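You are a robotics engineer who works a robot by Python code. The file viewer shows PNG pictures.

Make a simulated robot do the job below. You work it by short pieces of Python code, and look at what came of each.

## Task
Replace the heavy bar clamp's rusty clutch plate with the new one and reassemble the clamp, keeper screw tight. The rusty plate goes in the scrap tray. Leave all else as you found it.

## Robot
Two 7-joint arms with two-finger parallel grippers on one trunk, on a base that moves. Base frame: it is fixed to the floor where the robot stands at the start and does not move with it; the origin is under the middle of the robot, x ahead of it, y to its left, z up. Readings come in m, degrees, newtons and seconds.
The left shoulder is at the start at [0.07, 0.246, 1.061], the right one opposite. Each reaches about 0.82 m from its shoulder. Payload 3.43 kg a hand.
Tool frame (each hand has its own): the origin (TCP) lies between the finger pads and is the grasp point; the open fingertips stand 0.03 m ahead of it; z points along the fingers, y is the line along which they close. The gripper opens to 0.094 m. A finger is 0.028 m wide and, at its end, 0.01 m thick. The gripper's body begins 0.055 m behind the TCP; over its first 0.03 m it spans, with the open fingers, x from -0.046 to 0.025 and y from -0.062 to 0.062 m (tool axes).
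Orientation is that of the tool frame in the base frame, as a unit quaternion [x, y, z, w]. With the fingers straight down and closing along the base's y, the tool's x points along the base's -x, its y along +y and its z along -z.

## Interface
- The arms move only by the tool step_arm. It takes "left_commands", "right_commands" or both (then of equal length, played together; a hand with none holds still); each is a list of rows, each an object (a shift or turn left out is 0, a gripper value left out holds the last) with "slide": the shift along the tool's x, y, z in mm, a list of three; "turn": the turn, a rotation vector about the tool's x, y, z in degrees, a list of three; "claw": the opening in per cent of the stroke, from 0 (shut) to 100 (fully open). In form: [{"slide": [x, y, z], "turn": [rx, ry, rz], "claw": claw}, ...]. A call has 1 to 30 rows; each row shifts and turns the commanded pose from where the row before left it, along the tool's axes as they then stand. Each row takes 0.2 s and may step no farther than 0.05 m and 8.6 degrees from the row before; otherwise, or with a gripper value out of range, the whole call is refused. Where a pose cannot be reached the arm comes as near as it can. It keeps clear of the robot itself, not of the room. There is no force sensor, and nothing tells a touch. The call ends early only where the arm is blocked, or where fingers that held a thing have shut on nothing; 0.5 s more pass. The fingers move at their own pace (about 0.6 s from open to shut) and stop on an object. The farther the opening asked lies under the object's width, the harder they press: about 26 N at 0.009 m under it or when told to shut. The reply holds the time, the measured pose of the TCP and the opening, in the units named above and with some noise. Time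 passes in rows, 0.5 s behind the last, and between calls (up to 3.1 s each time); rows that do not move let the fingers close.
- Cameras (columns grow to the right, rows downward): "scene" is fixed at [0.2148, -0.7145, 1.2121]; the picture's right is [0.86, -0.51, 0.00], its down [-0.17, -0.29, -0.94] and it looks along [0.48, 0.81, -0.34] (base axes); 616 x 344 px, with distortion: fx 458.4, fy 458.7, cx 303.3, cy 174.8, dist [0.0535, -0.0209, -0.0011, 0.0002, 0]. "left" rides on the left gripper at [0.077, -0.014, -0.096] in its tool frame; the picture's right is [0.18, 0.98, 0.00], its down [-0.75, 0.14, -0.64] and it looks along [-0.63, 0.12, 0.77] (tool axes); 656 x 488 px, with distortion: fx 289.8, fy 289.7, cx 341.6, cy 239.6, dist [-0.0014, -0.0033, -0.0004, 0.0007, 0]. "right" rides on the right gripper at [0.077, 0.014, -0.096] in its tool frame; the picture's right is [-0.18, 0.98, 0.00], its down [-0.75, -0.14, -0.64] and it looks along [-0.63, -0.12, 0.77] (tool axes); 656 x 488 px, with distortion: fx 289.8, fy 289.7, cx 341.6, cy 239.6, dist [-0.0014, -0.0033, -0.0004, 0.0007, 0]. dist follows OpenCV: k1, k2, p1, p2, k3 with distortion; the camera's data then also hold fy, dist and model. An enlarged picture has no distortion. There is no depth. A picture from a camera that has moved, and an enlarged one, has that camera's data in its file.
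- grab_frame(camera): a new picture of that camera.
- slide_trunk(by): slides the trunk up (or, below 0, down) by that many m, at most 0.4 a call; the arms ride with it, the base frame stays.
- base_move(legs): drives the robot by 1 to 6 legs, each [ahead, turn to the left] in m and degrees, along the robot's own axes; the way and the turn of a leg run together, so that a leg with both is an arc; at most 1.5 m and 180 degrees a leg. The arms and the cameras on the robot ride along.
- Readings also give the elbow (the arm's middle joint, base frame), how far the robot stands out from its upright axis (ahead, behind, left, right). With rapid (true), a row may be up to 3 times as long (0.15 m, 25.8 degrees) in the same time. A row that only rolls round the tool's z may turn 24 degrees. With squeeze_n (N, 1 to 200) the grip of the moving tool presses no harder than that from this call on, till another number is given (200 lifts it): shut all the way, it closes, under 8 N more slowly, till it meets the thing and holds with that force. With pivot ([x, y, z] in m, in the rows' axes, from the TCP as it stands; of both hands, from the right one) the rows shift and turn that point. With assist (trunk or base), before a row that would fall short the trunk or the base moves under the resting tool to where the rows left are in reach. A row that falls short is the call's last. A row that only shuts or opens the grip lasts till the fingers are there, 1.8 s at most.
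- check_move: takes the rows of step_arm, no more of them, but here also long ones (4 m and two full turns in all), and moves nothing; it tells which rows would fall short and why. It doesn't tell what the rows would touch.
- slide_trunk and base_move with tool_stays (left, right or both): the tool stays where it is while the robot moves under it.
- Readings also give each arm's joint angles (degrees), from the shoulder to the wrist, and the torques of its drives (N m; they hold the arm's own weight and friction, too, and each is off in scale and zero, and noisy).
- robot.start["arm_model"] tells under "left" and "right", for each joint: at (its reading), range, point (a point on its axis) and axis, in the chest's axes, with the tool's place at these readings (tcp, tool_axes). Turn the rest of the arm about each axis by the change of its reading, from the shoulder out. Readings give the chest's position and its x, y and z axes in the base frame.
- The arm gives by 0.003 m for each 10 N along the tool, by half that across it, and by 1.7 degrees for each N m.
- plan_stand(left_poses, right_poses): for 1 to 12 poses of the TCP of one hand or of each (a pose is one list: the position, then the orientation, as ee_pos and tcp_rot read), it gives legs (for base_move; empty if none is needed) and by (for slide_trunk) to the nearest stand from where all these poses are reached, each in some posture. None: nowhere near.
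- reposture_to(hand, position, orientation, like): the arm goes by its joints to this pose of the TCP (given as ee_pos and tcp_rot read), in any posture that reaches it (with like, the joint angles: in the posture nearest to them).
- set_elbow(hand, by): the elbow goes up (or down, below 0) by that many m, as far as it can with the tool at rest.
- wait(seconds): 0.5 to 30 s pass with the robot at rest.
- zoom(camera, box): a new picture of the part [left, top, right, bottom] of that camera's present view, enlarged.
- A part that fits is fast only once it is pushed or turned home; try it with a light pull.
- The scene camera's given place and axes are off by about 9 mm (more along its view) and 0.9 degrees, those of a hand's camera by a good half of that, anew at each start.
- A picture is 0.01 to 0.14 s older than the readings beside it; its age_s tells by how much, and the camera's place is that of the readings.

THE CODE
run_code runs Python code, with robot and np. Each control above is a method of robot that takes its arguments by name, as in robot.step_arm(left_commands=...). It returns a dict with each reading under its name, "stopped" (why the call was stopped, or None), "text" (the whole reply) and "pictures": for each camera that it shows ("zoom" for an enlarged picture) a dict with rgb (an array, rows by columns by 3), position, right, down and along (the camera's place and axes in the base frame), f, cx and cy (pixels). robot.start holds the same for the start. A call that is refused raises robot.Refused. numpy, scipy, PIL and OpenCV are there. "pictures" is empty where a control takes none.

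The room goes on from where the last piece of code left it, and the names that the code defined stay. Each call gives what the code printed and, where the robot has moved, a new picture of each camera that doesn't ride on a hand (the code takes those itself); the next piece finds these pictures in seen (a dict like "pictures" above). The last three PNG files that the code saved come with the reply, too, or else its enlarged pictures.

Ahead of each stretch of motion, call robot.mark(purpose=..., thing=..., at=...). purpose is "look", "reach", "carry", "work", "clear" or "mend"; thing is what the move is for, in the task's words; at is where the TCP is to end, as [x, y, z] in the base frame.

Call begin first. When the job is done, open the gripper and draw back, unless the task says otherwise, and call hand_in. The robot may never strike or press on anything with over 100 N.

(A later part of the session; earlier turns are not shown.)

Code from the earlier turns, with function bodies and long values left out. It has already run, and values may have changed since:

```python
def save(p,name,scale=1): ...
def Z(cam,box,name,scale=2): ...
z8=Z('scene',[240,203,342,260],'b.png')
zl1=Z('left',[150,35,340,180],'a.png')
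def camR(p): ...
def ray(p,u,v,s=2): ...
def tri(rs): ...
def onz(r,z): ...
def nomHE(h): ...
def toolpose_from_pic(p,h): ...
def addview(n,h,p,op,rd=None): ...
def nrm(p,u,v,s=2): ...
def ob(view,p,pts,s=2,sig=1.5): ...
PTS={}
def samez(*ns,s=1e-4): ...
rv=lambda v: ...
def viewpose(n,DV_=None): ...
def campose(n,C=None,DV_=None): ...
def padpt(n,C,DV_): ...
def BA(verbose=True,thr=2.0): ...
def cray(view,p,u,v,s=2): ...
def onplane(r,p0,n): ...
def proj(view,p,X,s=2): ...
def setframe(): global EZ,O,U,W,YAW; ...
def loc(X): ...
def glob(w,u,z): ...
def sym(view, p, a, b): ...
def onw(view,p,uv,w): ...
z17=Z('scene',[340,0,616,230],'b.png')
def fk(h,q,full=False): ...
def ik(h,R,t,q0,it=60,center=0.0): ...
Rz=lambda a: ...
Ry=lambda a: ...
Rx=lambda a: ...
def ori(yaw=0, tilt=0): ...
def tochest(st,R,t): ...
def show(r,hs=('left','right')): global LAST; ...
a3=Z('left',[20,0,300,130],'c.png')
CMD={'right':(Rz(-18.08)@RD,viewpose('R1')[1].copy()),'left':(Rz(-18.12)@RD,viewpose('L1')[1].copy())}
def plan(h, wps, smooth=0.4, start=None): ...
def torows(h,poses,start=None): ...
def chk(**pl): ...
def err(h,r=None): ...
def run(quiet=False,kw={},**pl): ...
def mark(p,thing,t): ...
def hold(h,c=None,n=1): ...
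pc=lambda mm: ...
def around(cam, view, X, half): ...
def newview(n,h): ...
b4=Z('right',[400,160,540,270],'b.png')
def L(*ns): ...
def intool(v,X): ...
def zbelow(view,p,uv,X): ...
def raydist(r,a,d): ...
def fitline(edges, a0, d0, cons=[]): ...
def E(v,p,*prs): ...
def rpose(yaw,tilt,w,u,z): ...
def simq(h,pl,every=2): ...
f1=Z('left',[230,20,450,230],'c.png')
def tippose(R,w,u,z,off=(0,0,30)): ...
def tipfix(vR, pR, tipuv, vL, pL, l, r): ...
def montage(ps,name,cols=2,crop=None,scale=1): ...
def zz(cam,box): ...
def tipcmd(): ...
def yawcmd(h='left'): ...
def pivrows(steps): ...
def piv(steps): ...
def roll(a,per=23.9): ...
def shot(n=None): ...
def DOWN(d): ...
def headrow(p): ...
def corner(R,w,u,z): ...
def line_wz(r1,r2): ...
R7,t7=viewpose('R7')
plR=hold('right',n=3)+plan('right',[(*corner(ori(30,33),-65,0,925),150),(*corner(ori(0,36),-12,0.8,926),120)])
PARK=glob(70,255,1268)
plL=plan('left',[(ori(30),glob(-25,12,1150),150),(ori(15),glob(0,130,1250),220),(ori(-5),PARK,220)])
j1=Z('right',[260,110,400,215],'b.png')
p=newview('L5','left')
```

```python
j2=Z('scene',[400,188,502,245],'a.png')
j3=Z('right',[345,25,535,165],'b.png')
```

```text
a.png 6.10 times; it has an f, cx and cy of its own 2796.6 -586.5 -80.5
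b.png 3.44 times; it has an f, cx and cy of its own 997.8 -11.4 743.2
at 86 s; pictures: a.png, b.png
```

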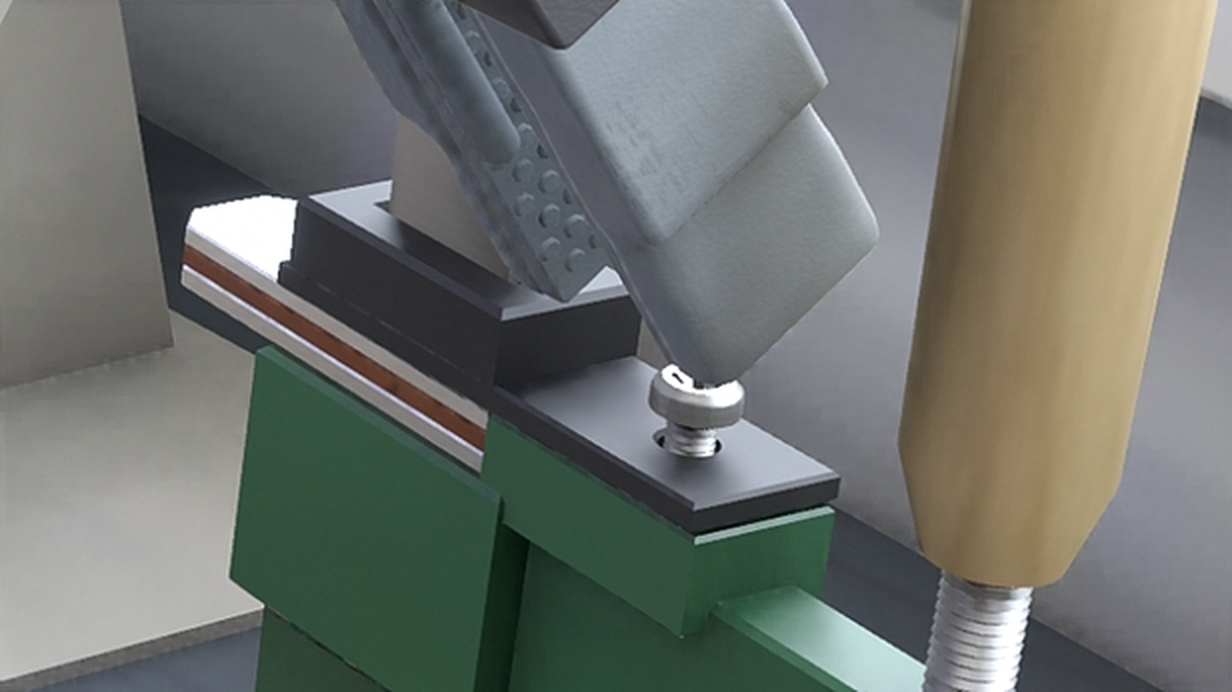

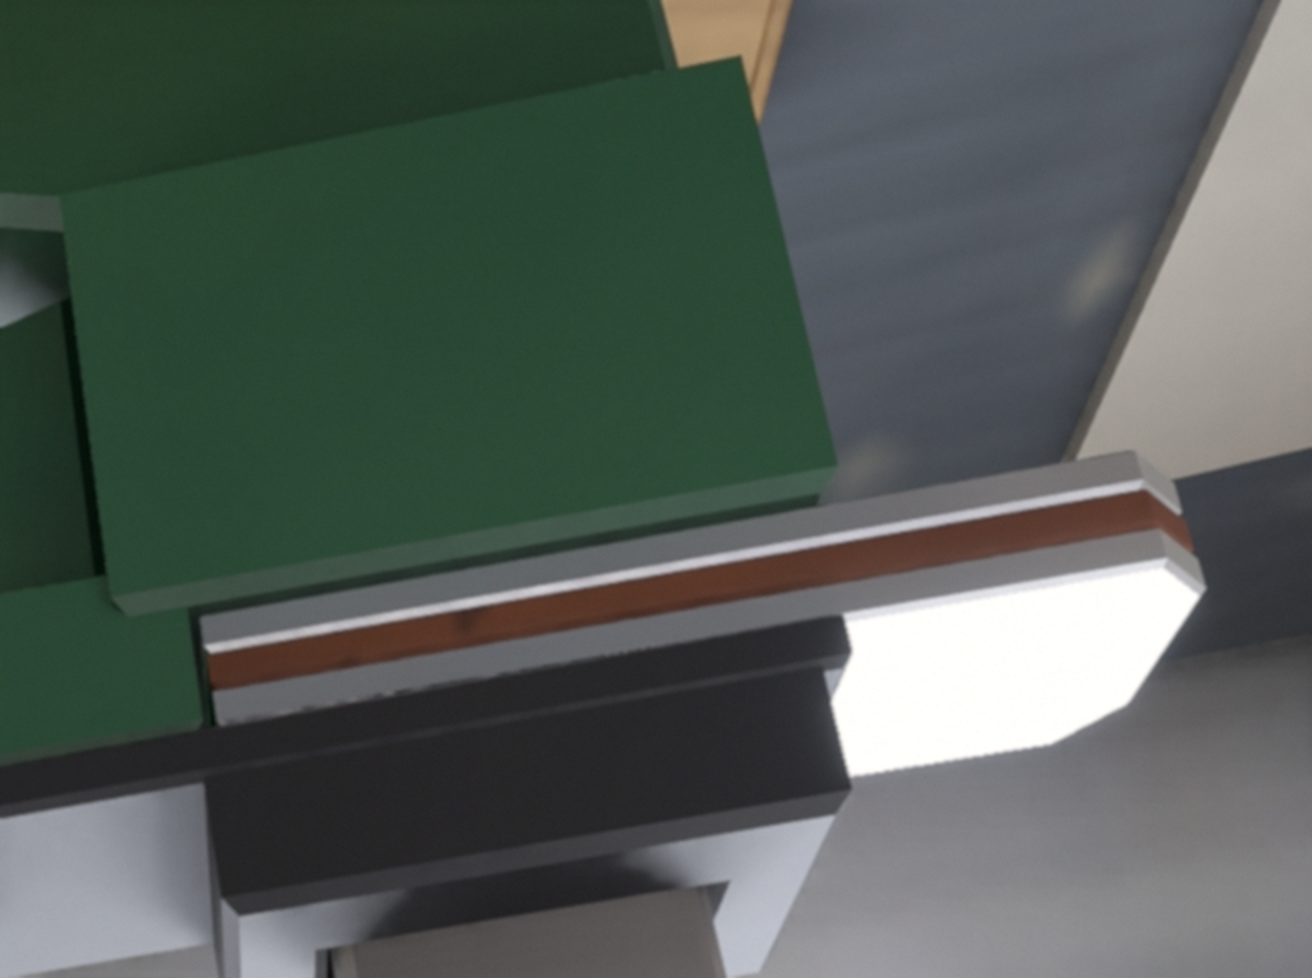

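```python
ob('R10',j1,{'ks2':(683,588,3),'kfFR2':(364,361,2),'kbFR2':(1096,410,2),'bossFR':(352,291,2),'@R10:+-':(479,650,2.5),'@R10:++':(853,582,2.5)})
ob('R10',j3,dict(jawFLt=(836,464,2),jawFRt=(110,598,2),jawFLb2=(741,57,2),p3FL=(1135,451,2),p1FL=(1168,562,2),p3FR=(202,617,2),kbFL2=(851,789,2)))
ob('S',j2,{'ks2':(699,379,4),'kfFR2':(693,510,2),'kbFR2':(501,321,2),'bossFR':(694,544,2),'jawFLt':(256,353,2),'jawFRt':(500,506,2),'jawFLb2':(230,577,2),'p3FL':(182,285,2),'p1FL':(187,228,2),'p3FR':(481,473,2),'kbFL2':(297,201,2),'@R10:++':(566,304,2.5)})
BA(False); L('ks2','kfFR2','kbFR2','kbFL2','bossFR','jawFLt','jawFRt','p3FL','p1FL','p3FR')
R,t=viewpose('R10'); print('corner',loc(t+R@[.014,0,.03]),'cmd',loc(CMD['right'][1]+CMD['right'][0]@[.014,0,.03]))
```

```text
rms 0.45491669267505436 cost 69.38852558981687
  big R1 bd4R [-2.2 -1.6]
S [-2.27  1.25 14.64] [ 0.34  0.34 -0.46] +- [0.76 0.76 0.73] [0.05 0.06 0.05]
left [-3.27  4.75  1.5 ] [-0.78  0.56 -0.2 ] +- [0.28 0.24 0.46] [0.09 0.08 0.07]
right [-3.37  1.39  8.5 ] [-0.01  0.24  0.38] +- [0.22 0.19 0.42] [0.07 0.07 0.06]
pad [-0.25  0.82 -0.02] [] +- [0.07 0.06 0.36] []
L0 [-0.32 -0.08  0.31] [-0.05  0.02 -0.02]
R0 [-0.11 -0.21 -0.33] [ 0.02 -0.01 -0.02]
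R1 [ 0.37 -0.18 -0.47] [-0.11  0.1  -0.07]
L1 [0.56 0.18 0.34] [ 0.08 -0.04 -0.02]
R2 [ 0.04  0.09 -0.4 ] [ 0.07  0.17 -0.02]
R3 [ 0.55 -0.21  0.45] [-0.   -0.05 -0.02]
R4 [ 0.26 -0.3   0.04] [-0.02  0.01 -0.03]
R7 [0.3  0.47 0.06] [ 0.06 -0.05  0.02]
L2 [-0.44  0.1   0.3 ] [-0.02 -0.03 -0.09]
L3 [-0.07  0.88  0.52] [ 0.06 -0.01  0.08]
R9 [ 0.24 -0.06 -0.29] [-0.04  0.02  0.03]
L4 [-1.15 -0.84 -0.09] [-0.05  0.06  0.03]
R10 [-0.36  0.11 -0.4 ] [-0.06  0.02  0.05]
ks2 [  3.1   0.6 917.7]
kfFR2 [ -8.7 -12.8 908.2]
kbFR2 [ -8.5  23.1 918.2]
kbFL2 [ -8.5  62.9 918.6]
bossFR [ -8.2 -13.2 903.8]
jawFLt [ -9.3  66.7 895.6]
jawFRt [ -9.1  18.9 894.6]
p3FL [ -6.7  86.1 897.1]
p1FL [ -7.   85.8 905.8]
p3FR [ -7.2  24.9 896.1]
corner [-10.6   1.2 925.8] cmd [-12.    0.8 926. ]
at 86 s; pictures: none, as the robot has not moved
```

```python
SCG=corner(ori(0,36),0.7,0.2,910.9)
run(right=plan('right',[(*SCG,30)]))
p=newview('R11','right')
k1=zz('right',[260,130,400,235]); k2=zz('scene',[400,188,502,245])
run(right=hold('right',0,1),kw=dict(squeeze_n=12))
k3=zz('right',[260,130,400,235]); k4=zz('scene',[400,188,502,245])
montage([k1,k2,k3,k4],'a.png')
```

```text
t 87.9 stopped None base [0.2747, -0.0244, -17.9] chest z 1.1605
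  right [ -3.7  -0.6 943.3] ypr [ -0.01 -36.18  -0.  ] op 0.0168 q [92.9, 47.2, 76.0, 121.9, -108.2, -77.0, 96.0] tau [14.35, -0.62, 8.41, 0.28, -0.58, 0.09, -0.01] elb [-290. -280. 1164.]
   meas-cmd right [ 1.9 -0.8 -0.1] [-0.   -0.18 -0.01] cmd [ -5.6   0.2 943.4]
   pic-cmd R11 [1.6 0.1 1.3] [ 0.01 -0.09  0.04]
t 88.6 stopped None base [0.2747, -0.0244, -17.9] chest z 1.1605
  right [ -3.8  -0.4 943.1] ypr [ -0.01 -36.18  -0.  ] op 0.0102 q [92.9, 47.1, 76.0, 121.9, -108.3, -77.1, 96.1] tau [14.98, 0.28, 8.09, 1.37, -0.39, 0.04, 0.07] elb [-290. -280. 1164.]
   meas-cmd right [ 1.8 -0.6 -0.3] [-0.   -0.18 -0.01] cmd [ -5.6   0.2 943.4]
at 89 s; pictures: scene, a.png
```

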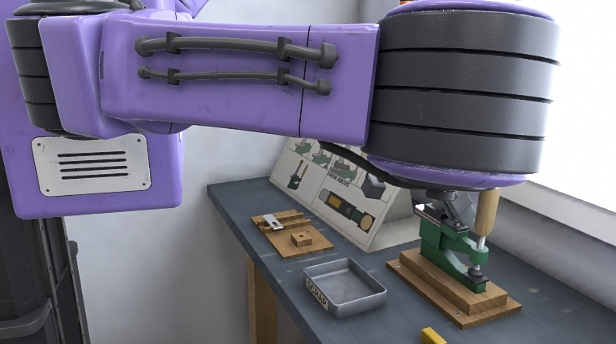

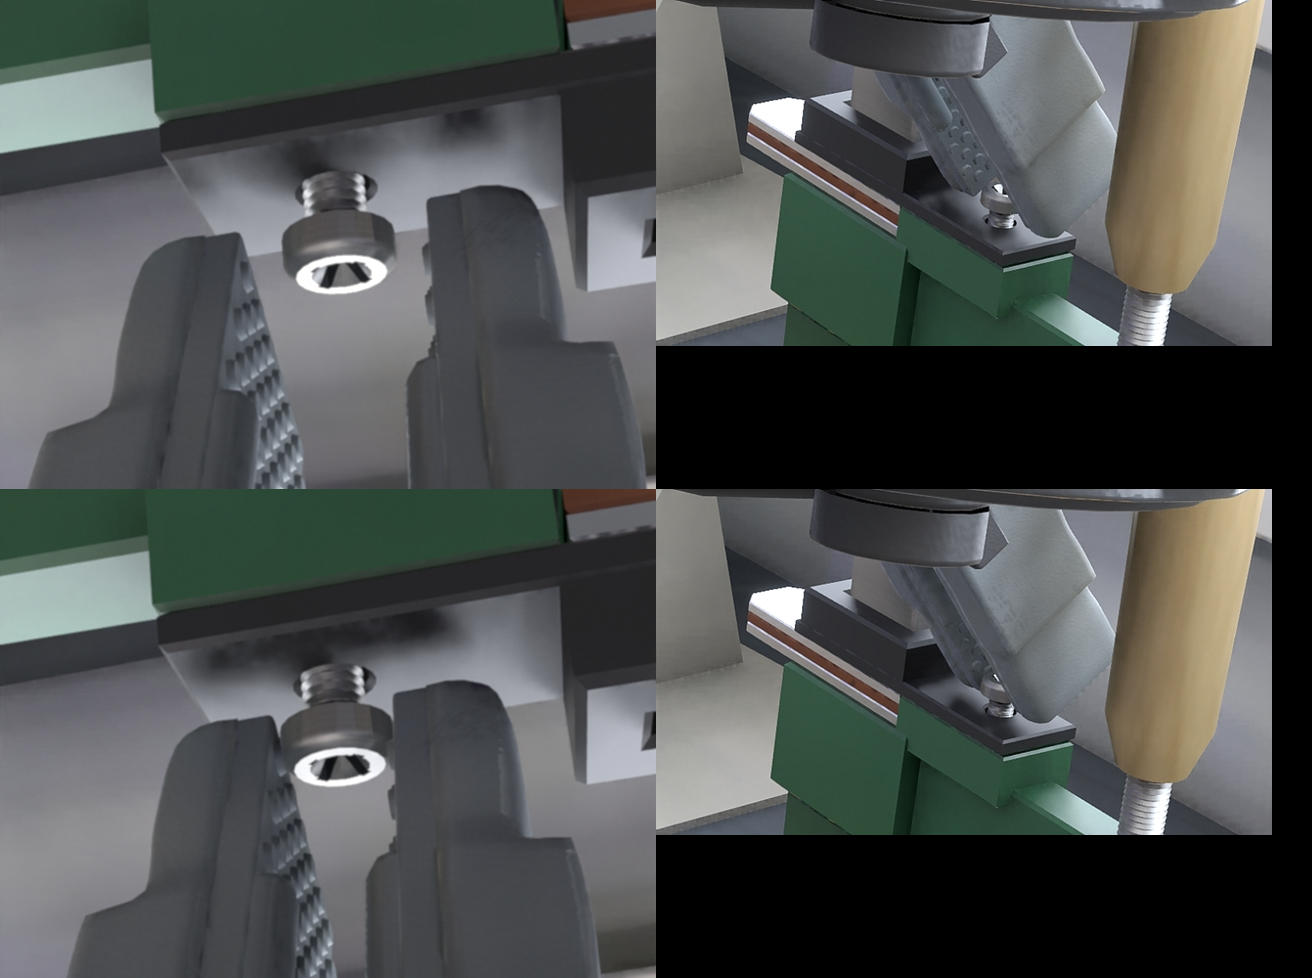

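```python
mark('carry','keeper screw',corner(ori(70,36),-152,217.6,823)[1])
run(right=plan('right',[(None,SCG[1]+EZ*.018,25)]))
p=newview('R12','right')
k5=Z('right',[260,100,400,205],'a.png'); k6=Z('scene',[400,188,502,245],'b.png')
```

```text
t 90.6 stopped None base [0.2747, -0.0244, -17.9] chest z 1.1605
  right [ -4.3   0.5 962.6] ypr [ -0.05 -36.17   0.13] op 0.0102 q [95.3, 47.6, 76.7, 122.6, -104.9, -78.2, 95.5] tau [14.27, -0.49, 8.64, 0.02, -0.54, 0.04, 0.01] elb [-295. -280. 1174.]
   meas-cmd right [1.3 0.3 1.2] [ 0.11 -0.17  0.03] cmd [ -5.6   0.2 961.4]
   pic-cmd R12 [ 0.6 -1.7  0.8] [-0.06 -0.07  0.01]
a.png 4.65 times; it has an f, cx and cy of its own 1348.3 382.3 649.7
b.png 6.10 times; it has an f, cx and cy of its own 2796.6 -586.5 -80.5
at 91 s; pictures: scene, a.png, b.png
```

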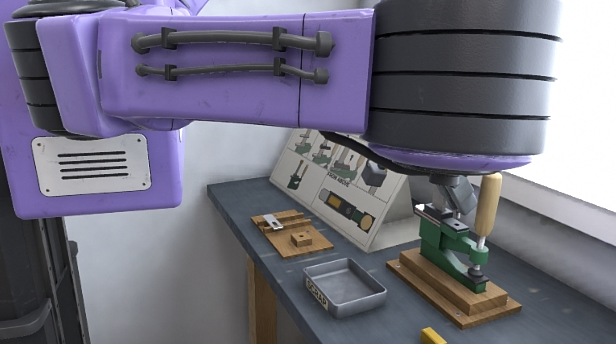

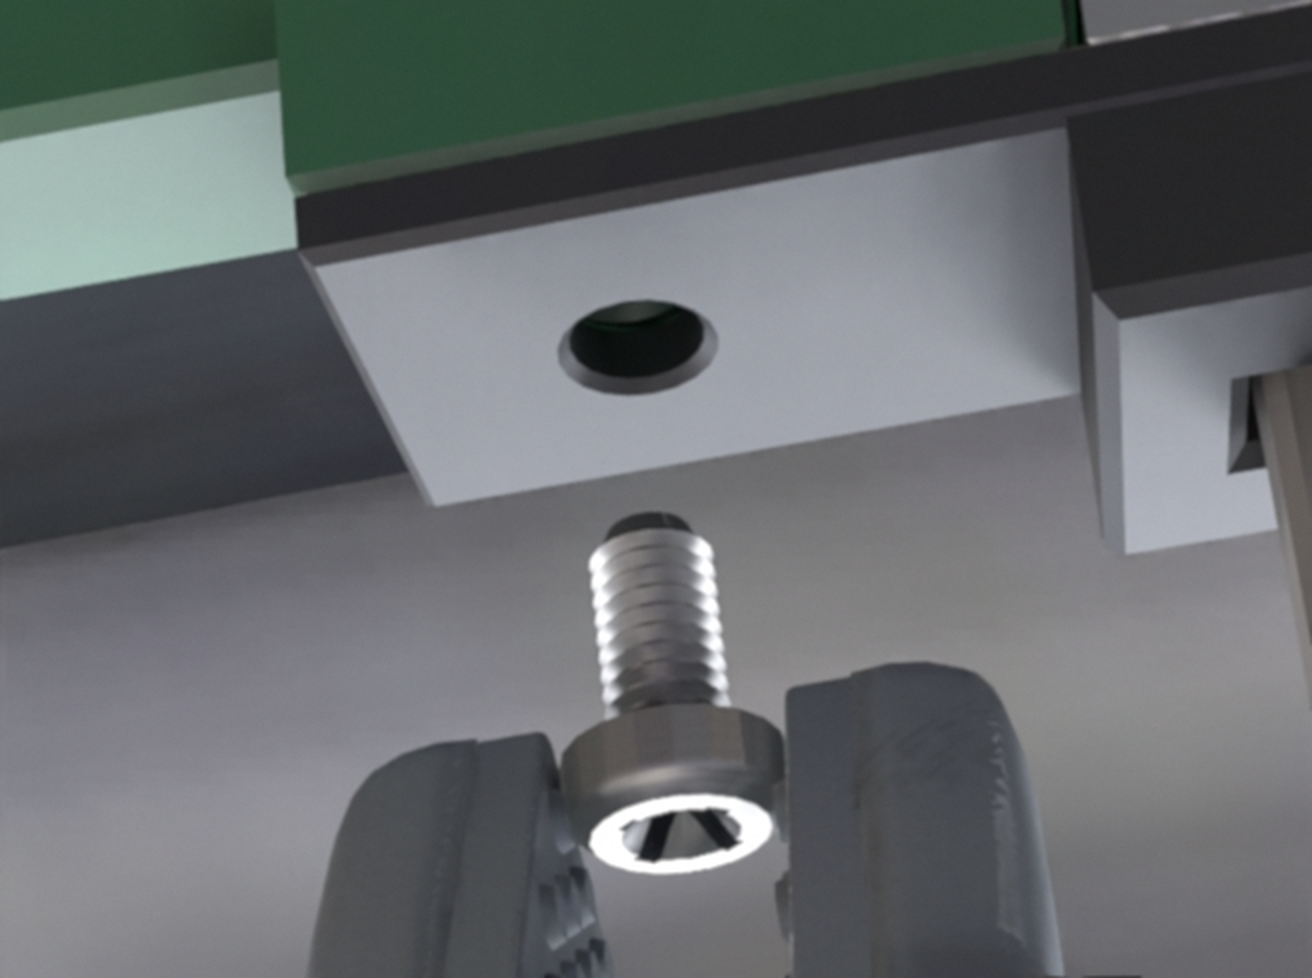

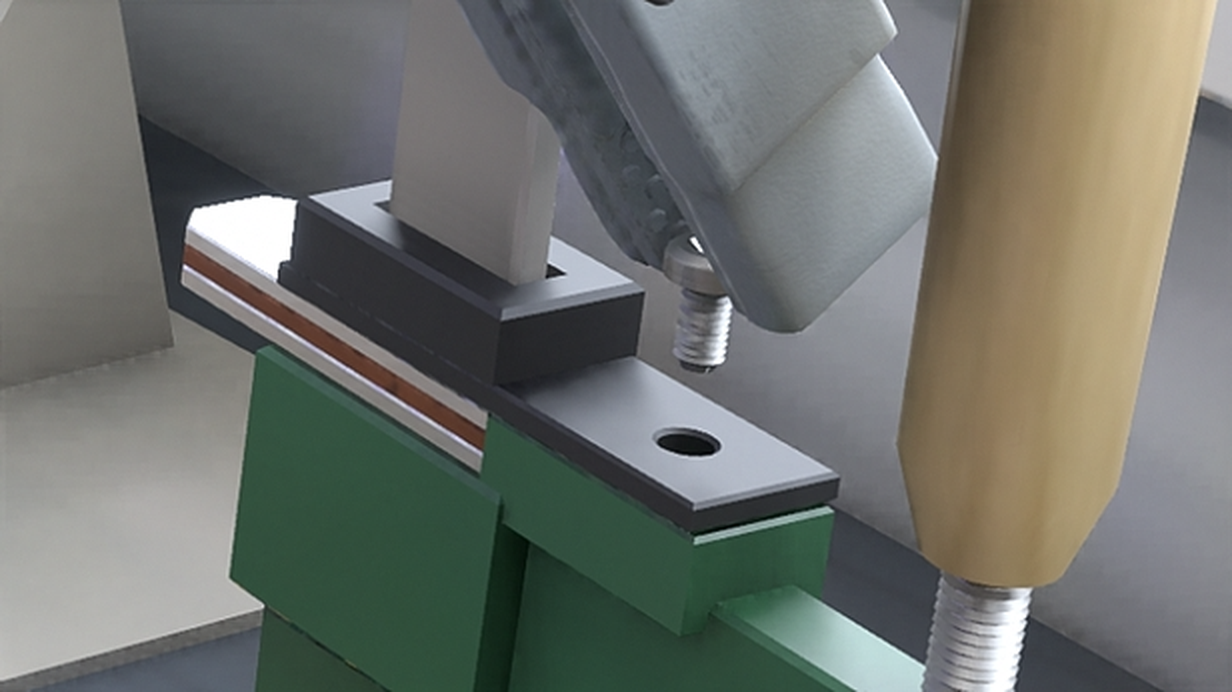

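```python
ob('R12',k5,{'kfFR2':(297,249,2),'kbFR2':(1095,292,2),'bossFR':(286,176,2),'khole':(638,347,2),'@R12:+-':(544,731,2.5),'@R12:++':(785,688,2.5)})
ob('S',k6,{'khole':(687,442,1.5)})
BA(False); L('khole')
sa,sd_=fitline(E('R12',k5,(590,572,715,560),(562,770,784,750))+E('S',k6,(674,352,726,357),(678,312,731,317)),PTS['khole']+EZ*.012,EZ)
print(loc(sa),np.degrees([sd_@W,sd_@U]),[raydist(cray('R12',k5,*uv),sa,sd_) for uv in[(650,535),(673,760),(682,833)]])
print('hole dia',np.linalg.norm(onz(cray('L0',zl1,282,505),PTS['hole'][2])-onz(cray('L0',zl1,322,507),PTS['hole'][2]))*1e3,np.linalg.norm(onz(cray('L0',zl1,275,505),PTS['hole'][2])-onz(cray('L0',zl1,328,509),PTS['hole'][2]))*1e3)
L('hole')
plR=plan('right',[(*corner(ori(3,36),-45,3,945),120),(*corner(ori(48,36),-125,150,900),220),(*corner(ori(70,36),-153,217,850),200),(*corner(ori(70,36),-153,217,835),60)])
chk(right=plR); simq('right',plR)
```

```text
rms 0.4488218922194035 cost 70.46296835406322
  big R1 bd4R [-2.2 -1.6]
S [-2.28  1.2  14.6 ] [ 0.34  0.34 -0.46] +- [0.76 0.76 0.72] [0.05 0.06 0.05]
left [-3.24  4.76  1.43] [-0.79  0.56 -0.2 ] +- [0.27 0.24 0.45] [0.09 0.08 0.07]
right [-3.35  1.41  8.42] [-0.02  0.24  0.38] +- [0.21 0.18 0.41] [0.07 0.07 0.06]
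pad [-0.24  0.82 -0.08] [] +- [0.06 0.05 0.36] []
L0 [-0.3 -0.1  0.3] [-0.05  0.02 -0.03]
R0 [-0.09 -0.22 -0.33] [ 0.02 -0.01 -0.02]
R1 [ 0.37 -0.2  -0.45] [-0.11  0.1  -0.07]
L1 [0.59 0.16 0.38] [ 0.08 -0.04 -0.02]
R2 [ 0.06  0.07 -0.37] [ 0.06  0.17 -0.02]
R3 [ 0.59 -0.23  0.46] [-0.   -0.05 -0.02]
R4 [ 0.3  -0.34  0.06] [-0.02  0.01 -0.03]
R7 [0.33 0.49 0.13] [ 0.06 -0.06  0.01]
L2 [-0.42  0.08  0.32] [-0.02 -0.03 -0.09]
L3 [-0.05  0.85  0.54] [ 0.06 -0.01  0.08]
R9 [ 0.3  -0.06 -0.26] [-0.04  0.02  0.03]
L4 [-1.13 -0.88 -0.08] [-0.05  0.06  0.03]
R10 [-0.6  -0.24 -0.14] [-0.08  0.02  0.05]
R12 [-0.1   0.58 -0.52] [ 0.01 -0.    0.  ]
khole [  2.6   0.8 909.2]
line res [-0. -0. -0.  0.] radii [np.float64(3.1), np.float64(5.3), np.float64(3.0), np.float64(3.1)]
[  2.3   0.2 921.2] [-1.7361 -0.3289] [(np.float64(-1.4), np.float64(-0.0)), (np.float64(10.9), np.float64(0.0)), (np.float64(14.7), np.float64(-0.1))]
hole dia 6.725592168332662 8.853640644750596
hole [-152.   217.9  820. ]
14 rows: every row is in reach
0 [  96.   49.   77.  124. -105.  -79.   95.] 0.0 elb [-297. -281. 1174.] tcp [-11.   0. 963.]
2 [  97.   53.   77.  132. -104.  -80.   95.] 0.0 elb [-316. -293. 1178.] tcp [-47.   7. 974.]
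4 [  95.   52.   76.  136. -107.  -74.   86.] 0.0 elb [-311. -291. 1170.] tcp [-77.  49. 963.]
6 [  92.   48.   76.  137. -110.  -67.   74.] 0.0 elb [-293. -279. 1161.] tcp [-104.   99.  947.]
8 [  89.   41.   75.  136. -111.  -60.   62.] 0.0 elb [-269. -259. 1150.] tcp [-130.  148.  928.]
10 [  86.   33.   72.  130. -111.  -52.   46.] 0.0 elb [-242. -229. 1132.] tcp [-149.  194.  895.]
12 [  83.   30.   70.  126. -112.  -49.   39.] 0.0 elb [-233. -214. 1118.] tcp [-155.  211.  870.]
13 [  83.   30.   70.  126. -113.  -48.   39.] 0.0 elb [-233. -214. 1116.] tcp [-155.  211.  868.]
at 91 s; pictures: scene
```

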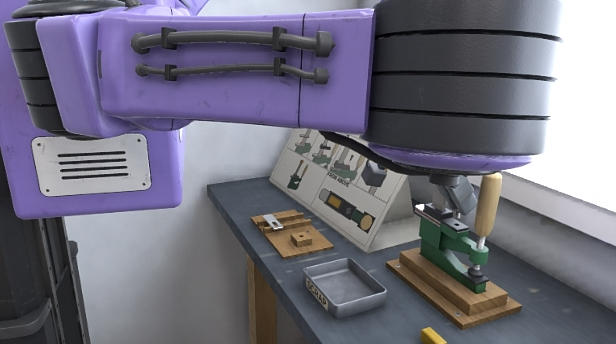

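```python
SCR_T=intool('R12',sa-sd_*.0014)/1e3; print(SCR_T)
run(right=plR)
p=newview('R13','right')
m1=Z('right',[240,70,420,205],'a.png'); m2=Z('scene',[250,203,352,260],'b.png'); save(p,'c.png',1)
```

```text
[0.0189 0.0002 0.0382]
t 94.0 stopped None base [0.2747, -0.0244, -17.9] chest z 1.1602
  right [-152.9  210.7  866.7] ypr [ 69.85 -35.82  -0.14] op 0.0102 q [82.4, 29.0, 70.5, 125.2, -112.3, -48.9, 39.6] tau [12.86, -0.59, 7.67, 2.56, -0.23, 0.51, 0.01] elb [-234. -212. 1117.]
   meas-cmd right [ 2.2 -0.3 -0.8] [-0.21 -0.05 -0.23] cmd [-155.2  211.1  867.5]
   pic-cmd R13 [0.9 0.6 0.9] [-0.31  0.14 -0.25]
a.png 3.62 times; it has an f, cx and cy of its own 1047.8 370.3 613.9
b.png 6.04 times; it has an f, cx and cy of its own 2770.0 321.7 -169.1
at 94 s; pictures: scene, a.png, b.png, c.png
```

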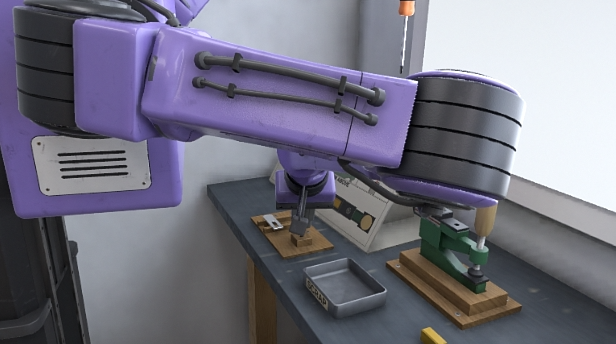

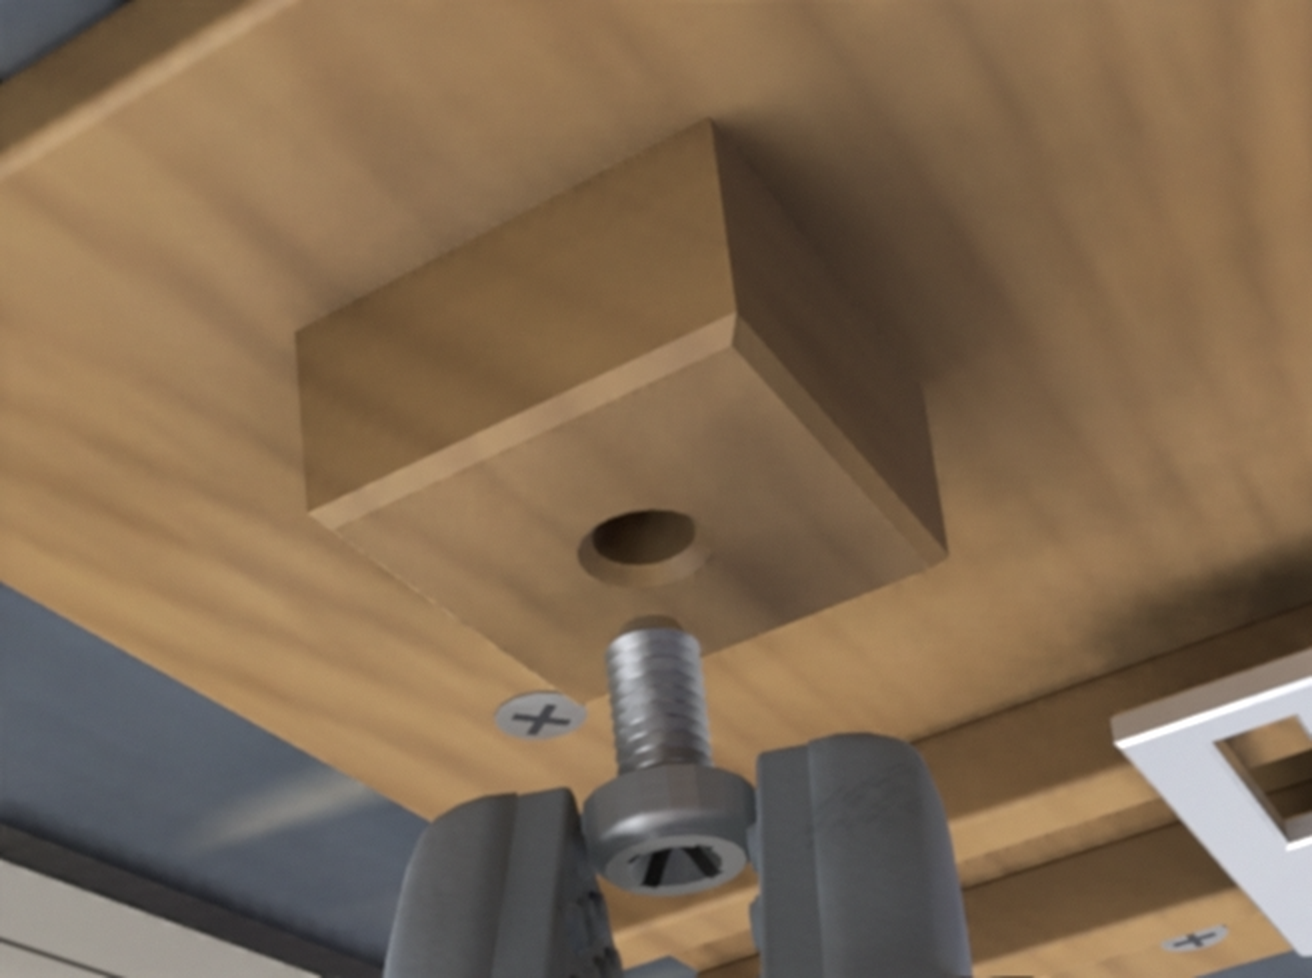

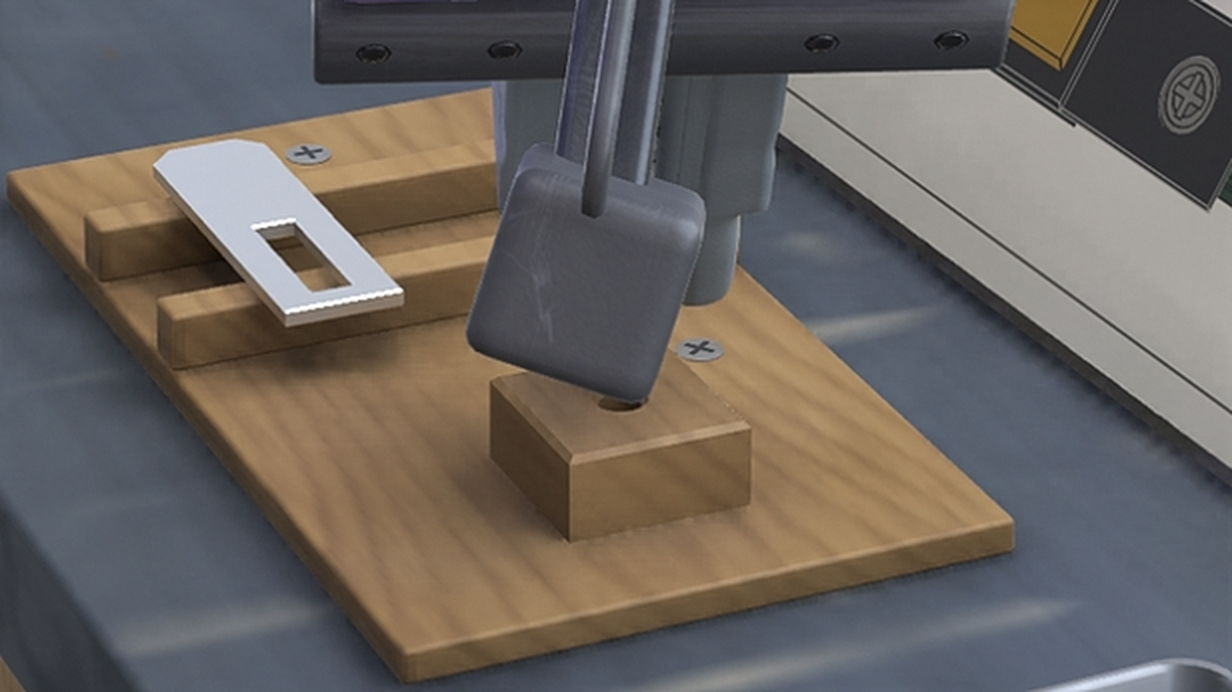

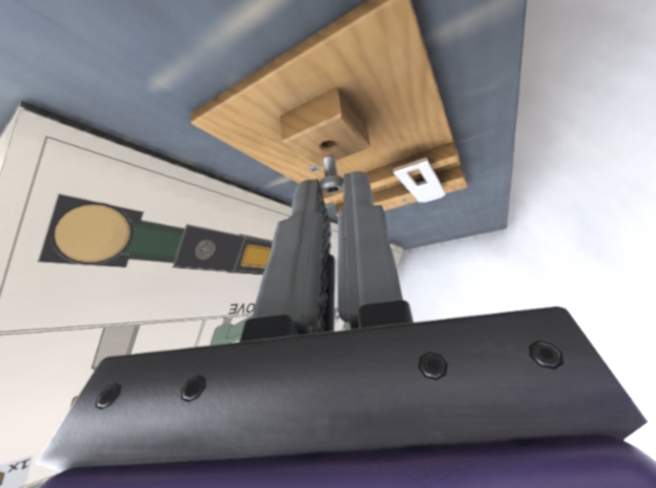

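```python
m3=Z('right',[180,0,480,225],'a.png')
```

```text
a.png 2.16 times; it has an f, cx and cy of its own 626.3 353.9 520.2
at 94 s; pictures: a.png
```

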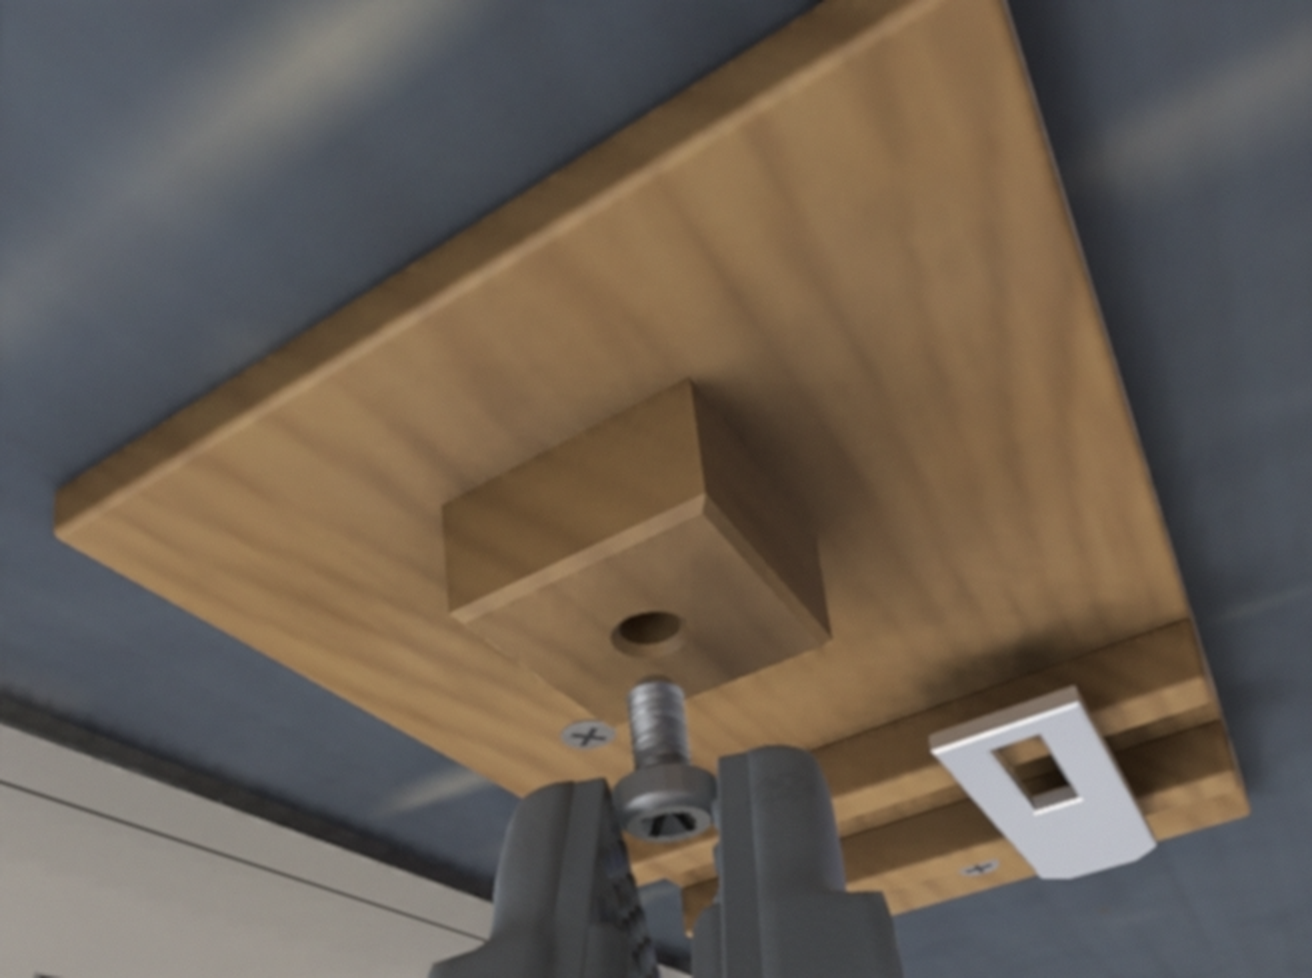

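```python
ob('R13',m1,dict(hole=(644,549,2),hs1=(540,719,2),hs2=(1195,940,2),bkFRb=(711,117,2),bkBRb=(295,333,2),bkFRt=(737,313,2),bkBRt=(308,513,2),bkFLt=(948,555,2),np2=(1113,741,4)))
ob('R13',m3,dict(hbBR=(54,536,3),np1=(1080,701,2.5)))
ob('L0',zl1,dict(bkFRb=(239,367,2),bkFRt=(206,387,2),bkFLt=(397,445,2)))
ob('S',z8,dict(bkFRb=(691,541,2),bkBRb=(871,503,2),bkFRt=(691,464,2),bkBRt=(871,428,2),bkFLt=(611,381,2)))
ob('R2',b4,dict(bkFRb=(711,211,2.5),bkBRb=(520,243,2.5),bkFRt=(742,249,2.5),bkBRt=(543,281,2.5)))
BA(False); L('hole','np1','np2','bkFRb','bkFRt')
R,t=viewpose('R13'); print('tip',loc(t+R@SCR_T),'corner',loc(t+R@[.014,0,.03]),proj('R13',m1,t+R@SCR_T))
```

```text
rms 0.4403820640418181 cost 73.82567216306467
  big R1 bd4R [-2.2 -1.6]
S [-2.35  1.26 14.63] [ 0.34  0.35 -0.47] +- [0.74 0.75 0.69] [0.05 0.06 0.05]
left [-3.25  4.77  1.5 ] [-0.79  0.55 -0.2 ] +- [0.27 0.24 0.44] [0.09 0.08 0.07]
right [-3.35  1.39  8.49] [-0.02  0.24  0.38] +- [0.2  0.17 0.4 ] [0.07 0.07 0.06]
pad [-0.25  0.82 -0.03] [] +- [0.06 0.05 0.35] []
L0 [-0.26 -0.17  0.27] [-0.05  0.02 -0.02]
R0 [-0.1  -0.22 -0.39] [ 0.   -0.01 -0.03]
R1 [ 0.34 -0.19 -0.47] [-0.12  0.1  -0.08]
L1 [0.6  0.14 0.34] [ 0.08 -0.04 -0.02]
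R2 [ 0.08  0.04 -0.39] [ 0.05  0.16 -0.03]
R3 [ 0.61 -0.3   0.46] [-0.   -0.06 -0.02]
R4 [ 0.32 -0.4   0.05] [-0.03  0.01 -0.03]
R7 [0.34 0.44 0.06] [ 0.06 -0.05  0.01]
L2 [-0.42  0.08  0.29] [-0.02 -0.03 -0.09]
L3 [-0.04  0.84  0.51] [ 0.06 -0.02  0.08]
R9 [ 0.29 -0.14 -0.28] [-0.05  0.02  0.03]
L4 [-1.1  -0.93 -0.08] [-0.06  0.06  0.03]
R10 [-0.6  -0.27 -0.18] [-0.08  0.02  0.05]
R12 [-0.11  0.56 -0.56] [ 0.01 -0.    0.  ]
R13 [-0.08  0.45  0.4 ] [0.03 0.01 0.05]
hole [-151.9  217.9  820. ]
np1 [-186.9  268.   818.5]
np2 [-166.6  268.   818.5]
bkFRb [-166.9  203.2  806.1]
bkFRt [-167.   203.   819.2]
tip [-151.5  218.2  825.9] corner [-151.6  217.4  835.4] [[651.1    634.2436]]
at 94 s; pictures: none, as the robot has not moved
```

```python
t0=CMD['right'][1]-W*.0004-U*.0003
run(right=plan('right',[(None,t0-EZ*.003,20),(None,t0-EZ*.013,15)]))
p=newview('R14','right')
m4=Z('right',[260,110,400,215],'a.png')
```

```text
t 95.9 stopped None base [0.2747, -0.0244, -17.9] chest z 1.1602
  right [-153.8  210.   854.2] ypr [ 69.85 -35.82  -0.14] op 0.0102 q [80.9, 28.8, 69.5, 124.1, -114.6, -47.9, 39.4] tau [12.85, -0.84, 7.76, 2.83, -0.25, 0.43, 0.02] elb [-233. -212. 1111.]
   meas-cmd right [ 1.8 -0.8 -0.3] [-0.21 -0.05 -0.23] cmd [-155.6  210.8  854.5]
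   pic-cmd R14 [ 1.4  0.4 -0. ] [-0.33  0.14 -0.26]
a.png 4.65 times; it has an f, cx and cy of its own 1348.3 382.3 603.2
at 96 s; pictures: scene, a.png
```

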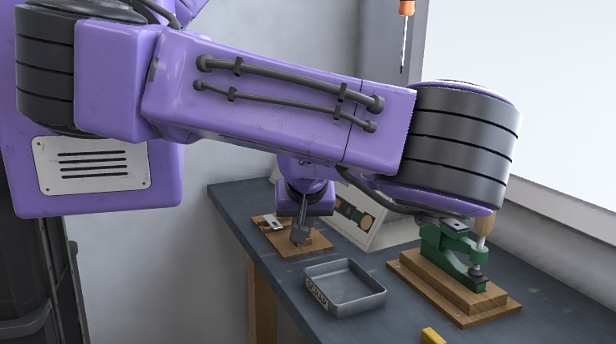

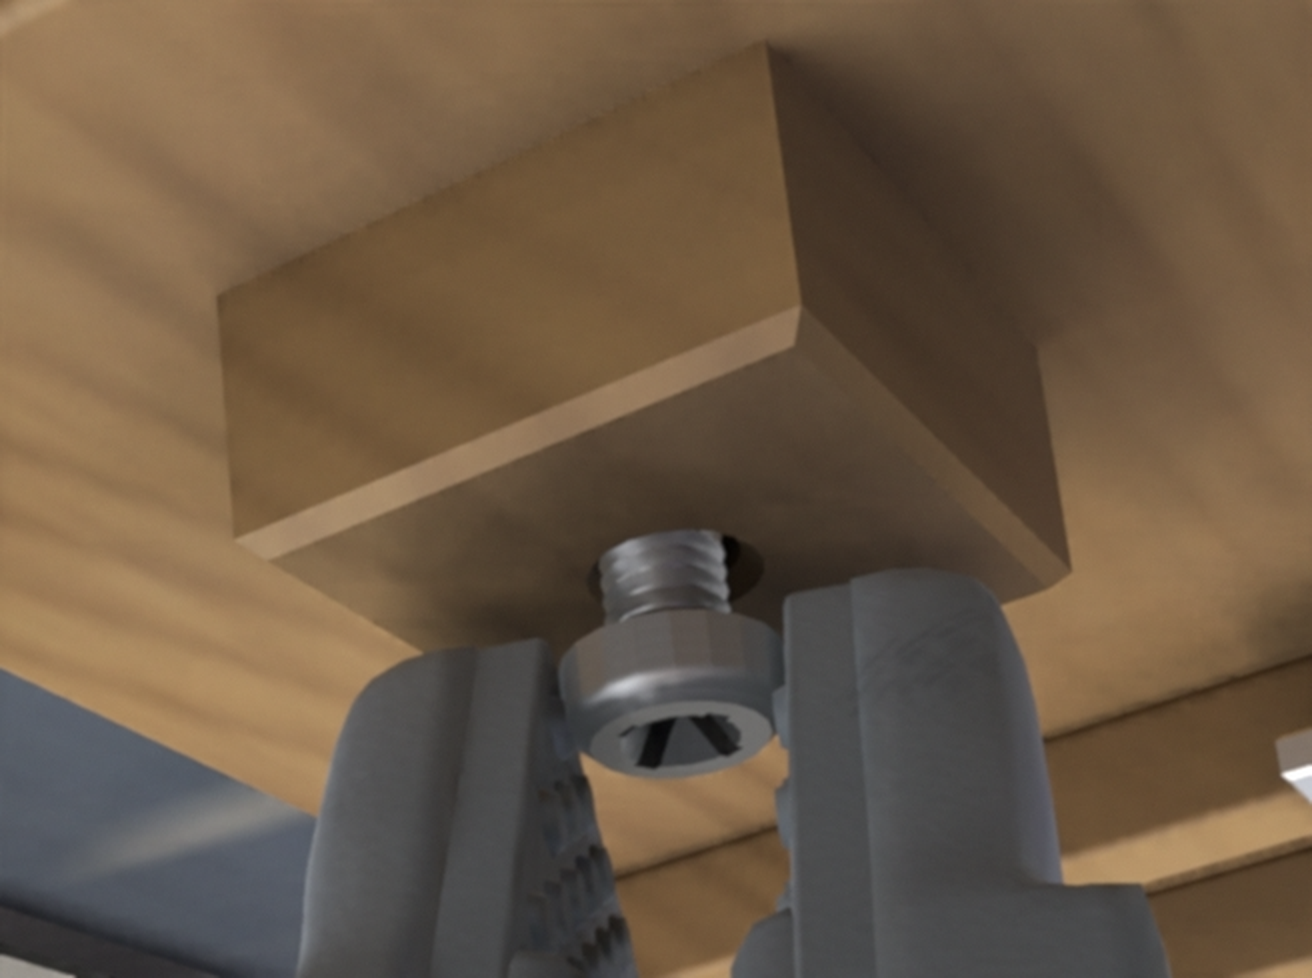

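```python
SCREST=CMD['right']
mark('clear','keeper screw',SCREST[1]+EZ*.03)
run(right=hold('right',pc(18),1))
m5=Z('right',[260,110,400,215],'a.png',1)
def boxpts(x,y,z,s=5):
    g=np.meshgrid(*[np.linspace(a,b,max(2,int((b-a)/s)+1)) for a,b in(x,y,z)],indexing='ij'); P=np.stack([k.ravel() for k in g],1)
    m=np.zeros(len(P),bool)
    for i,(a,b) in enumerate((x,y,z)): m|=(P[:,i]==a)|(P[:,i]==b)
    return P[m]
def handpts(op,s=1):
    o=op/2; rod=np.concatenate([boxpts((-7,7),(-7,7),(-7,7))+[30+50*k,s*14*k,-135+27*k] for k in np.linspace(0,1,6)])
    sph=np.random.RandomState(0).randn(600,3); sph=sph/np.linalg.norm(sph,axis=1)[:,None]*62+[0,0,-190]
    return dict(tips=np.r_[boxpts((-14,14),(o,o+11),(5,30),2),boxpts((-14,14),(-o-11,-o),(5,30),2)],fing=np.r_[boxpts((-14,14),(o,o+16),(-55,5),3),boxpts((-14,14),(-o-16,-o),(-55,5),3)],
      body=boxpts((-24,23),(-52,52),(-108,-55),3),box=boxpts((-46,-24),(-18,18),(-108,-66)),cam=np.r_[boxpts((63,97),(s*14-13,s*14+13),(-126,-95)),rod],flange=boxpts((-34,34),(-34,34),(-150,-108)),wrist=sph)
def dbox(P,w,u,z):
    lo=np.array([w[0],u[0],z[0]]);hi=np.array([w[1],u[1],z[1]]); return np.linalg.norm(np.maximum(np.maximum(lo-P,P-hi),0),axis=1)
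def dboard(P,w0,w1,ur):
    a=np.array([w0,800.]);b=np.array([w1,1064.]); Q=P[:,[0,2]]; s=np.clip((Q-a)@(b-a)/((b-a)@(b-a)),0,1)
    return np.hypot(np.linalg.norm(Q-a-s[:,None]*(b-a),axis=1),np.maximum(np.maximum(ur[0]-P[:,1],P[:,1]-ur[1]),0))
OBST=dict(bar=lambda P:dbox(P,(0,5),(30,55),(896,1032)),handle=lambda P:np.hypot(np.maximum(np.hypot(P[:,0]-2.5,P[:,1]+49)-12,0),np.maximum(P[:,2]-1011,0)),
  board=lambda P:dboard(P,-60,88,(143,570)),board2=lambda P:dboard(P,-26,120,(-700,-255)),jaw=lambda P:dbox(P,(-10,15),(-62,67),(800,896)),stand=lambda P:np.minimum(dbox(P,(-33,38),(-78,84),(800,830)),dbox(P,(-53,58),(-88,94),(800,811))),
  tray=lambda P:dbox(P,(-201,-111),(-2,110),(800,827)),screw=lambda P:dbox(P,(-167,-137),(203,233),(800,830)),cap=lambda P:dbox(P,(-117,-103),(-112,-78),(800,819)),table=lambda P:P[:,2]-800.3,window=lambda P:160-P[:,0])
def clear(pl,h='right',lim=25):
    best={}
    for i,(R,t,c) in enumerate(pl):
        for n,P in handpts(max(c*.94,LAST[h+'_opening']*1e3 if c==0 else 0),1 if h=='right' else -1).items():
            X=t+P/1e3@R.T-O; Q=np.stack([X@W,X@U,X[:,2]],1)*1e3
            for o,f in OBST.items():
                d=f(Q).min()
                if d<lim and d<best.get((o,n),(1e9,))[0]: best[(o,n)]=(round(float(d),1),i)
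    print('clearance',best)
RK=ori(90,-20)
plR=plan('right',[(None,SCREST[1]+EZ*.03,100),(*tippose(ori(86,-6),-75,100,937),200,pc(36)),(*tippose(RK,1.5,80,935),150),(*tippose(RK,1.5,61,924),50)])
chk(right=plR); clear(plR+[(*tippose(RK,2.8,56,911),pc(36))]); simq('right',plR,3)
```

```text
t 96.4 stopped None base [0.2747, -0.0244, -17.9] chest z 1.1602
  right [-154.8  210.2  854.3] ypr [ 69.85 -35.82  -0.14] op 0.0179 q [80.8, 28.7, 69.5, 124.1, -114.8, -47.9, 39.6] tau [12.89, -0.7, 7.94, 3.24, -0.15, 0.41, 0.02] elb [-231. -209. 1107.]
   meas-cmd right [ 0.8 -0.5 -0.2] [-0.21 -0.05 -0.23] cmd [-155.6  210.8  854.5]
a.png 4.65 times; it has an f, cx and cy of its own 1348.3 382.3 603.2
14 rows: every row is in reach
clearance {('screw', 'tips'): (0.0, 0), ('screw', 'fing'): (17.2, 0), ('bar', 'tips'): (13.9, 10), ('bar', 'fing'): (14.6, 13), ('board', 'body'): (15.0, 10), ('bar', 'body'): (8.5, 14), ('jaw', 'tips'): (11.7, 14), ('board', 'box'): (23.0, 14), ('bar', 'cam'): (18.0, 14)}
0 [  82.   29.   70.  125. -114.  -48.   39.] 0.0 elb [-233. -213. 1111.] tcp [-156.  211.  860.]
3 [ 96.  28.  70. 123. -86. -57.  28.] 0.0 elb [-225. -207. 1179.] tcp [-134.  182.  906.]
6 [109.  22.  69. 111. -55. -82.  13.] 0.0 elb [-220. -178. 1240.] tcp [-91. 125. 950.]
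9 [ 111.    9.   65.   90.  -44. -101.    5.] 0.0 elb [-199. -118. 1252.] tcp [-21.  94. 964.]
12 [ 109.    7.   63.   85.  -46. -104.    2.] 0.0 elb [-194. -111. 1243.] tcp [  2.  73. 953.]
13 [ 109.    8.   63.   85.  -46. -103.    2.] 0.0 elb [-194. -113. 1242.] tcp [  2.  71. 952.]
at 96 s; pictures: scene, a.png
```

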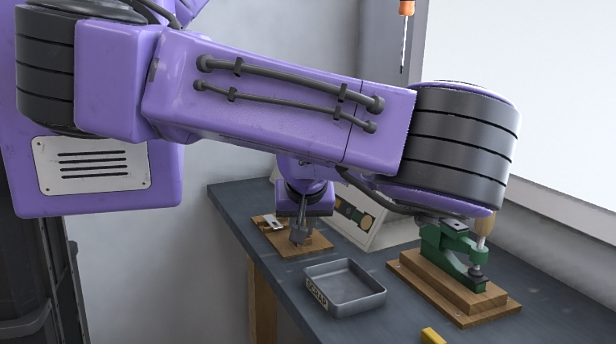

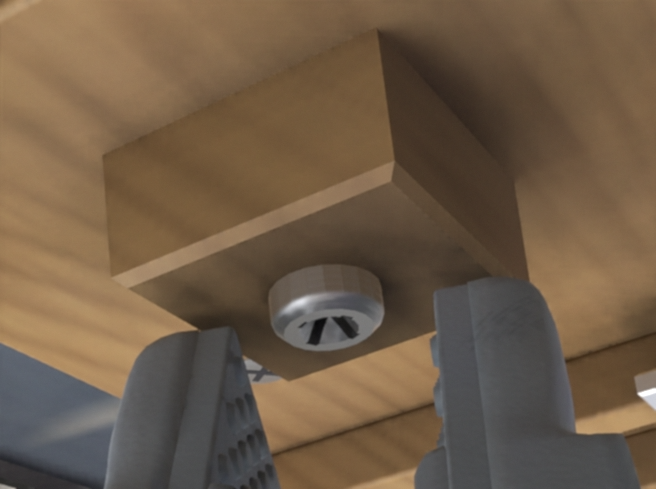

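```python
mark('reach','keeper',tippose(RK,2.8,56,911)[1])
run(right=plR,kw=dict(squeeze_n=200))
p=newview('R15','right'); save(p,'c.png',1)
n1=Z('right',[220,0,460,230],'a.png'); n2=Z('scene',[390,183,492,240],'b.png')
```

```text
t 99.7 stopped None base [0.2747, -0.0244, -17.9] chest z 1.16
  right [  3.6  70.3 951.8] ypr [90.28 19.9   0.1 ] op 0.0363 q [108.1, 7.7, 63.9, 84.6, -46.6, -104.4, 1.8] tau [17.84, 2.56, 7.12, -2.36, -0.24, -0.18, -0.01] elb [-196. -116. 1237.]
   meas-cmd right [ 2.1 -1.  -0.4] [0.1  0.1  0.24] cmd [  1.5  71.3 952.2]
   pic-cmd R15 [-0.4  0.1 -0.3] [0.06 0.04 0.18]
a.png 2.12 times; it has an f, cx and cy of its own 613.6 331.8 508.9
b.png 6.10 times; it has an f, cx and cy of its own 2796.6 -526.5 -50.1
at 100 s; pictures: scene, c.png, a.png, b.png
```

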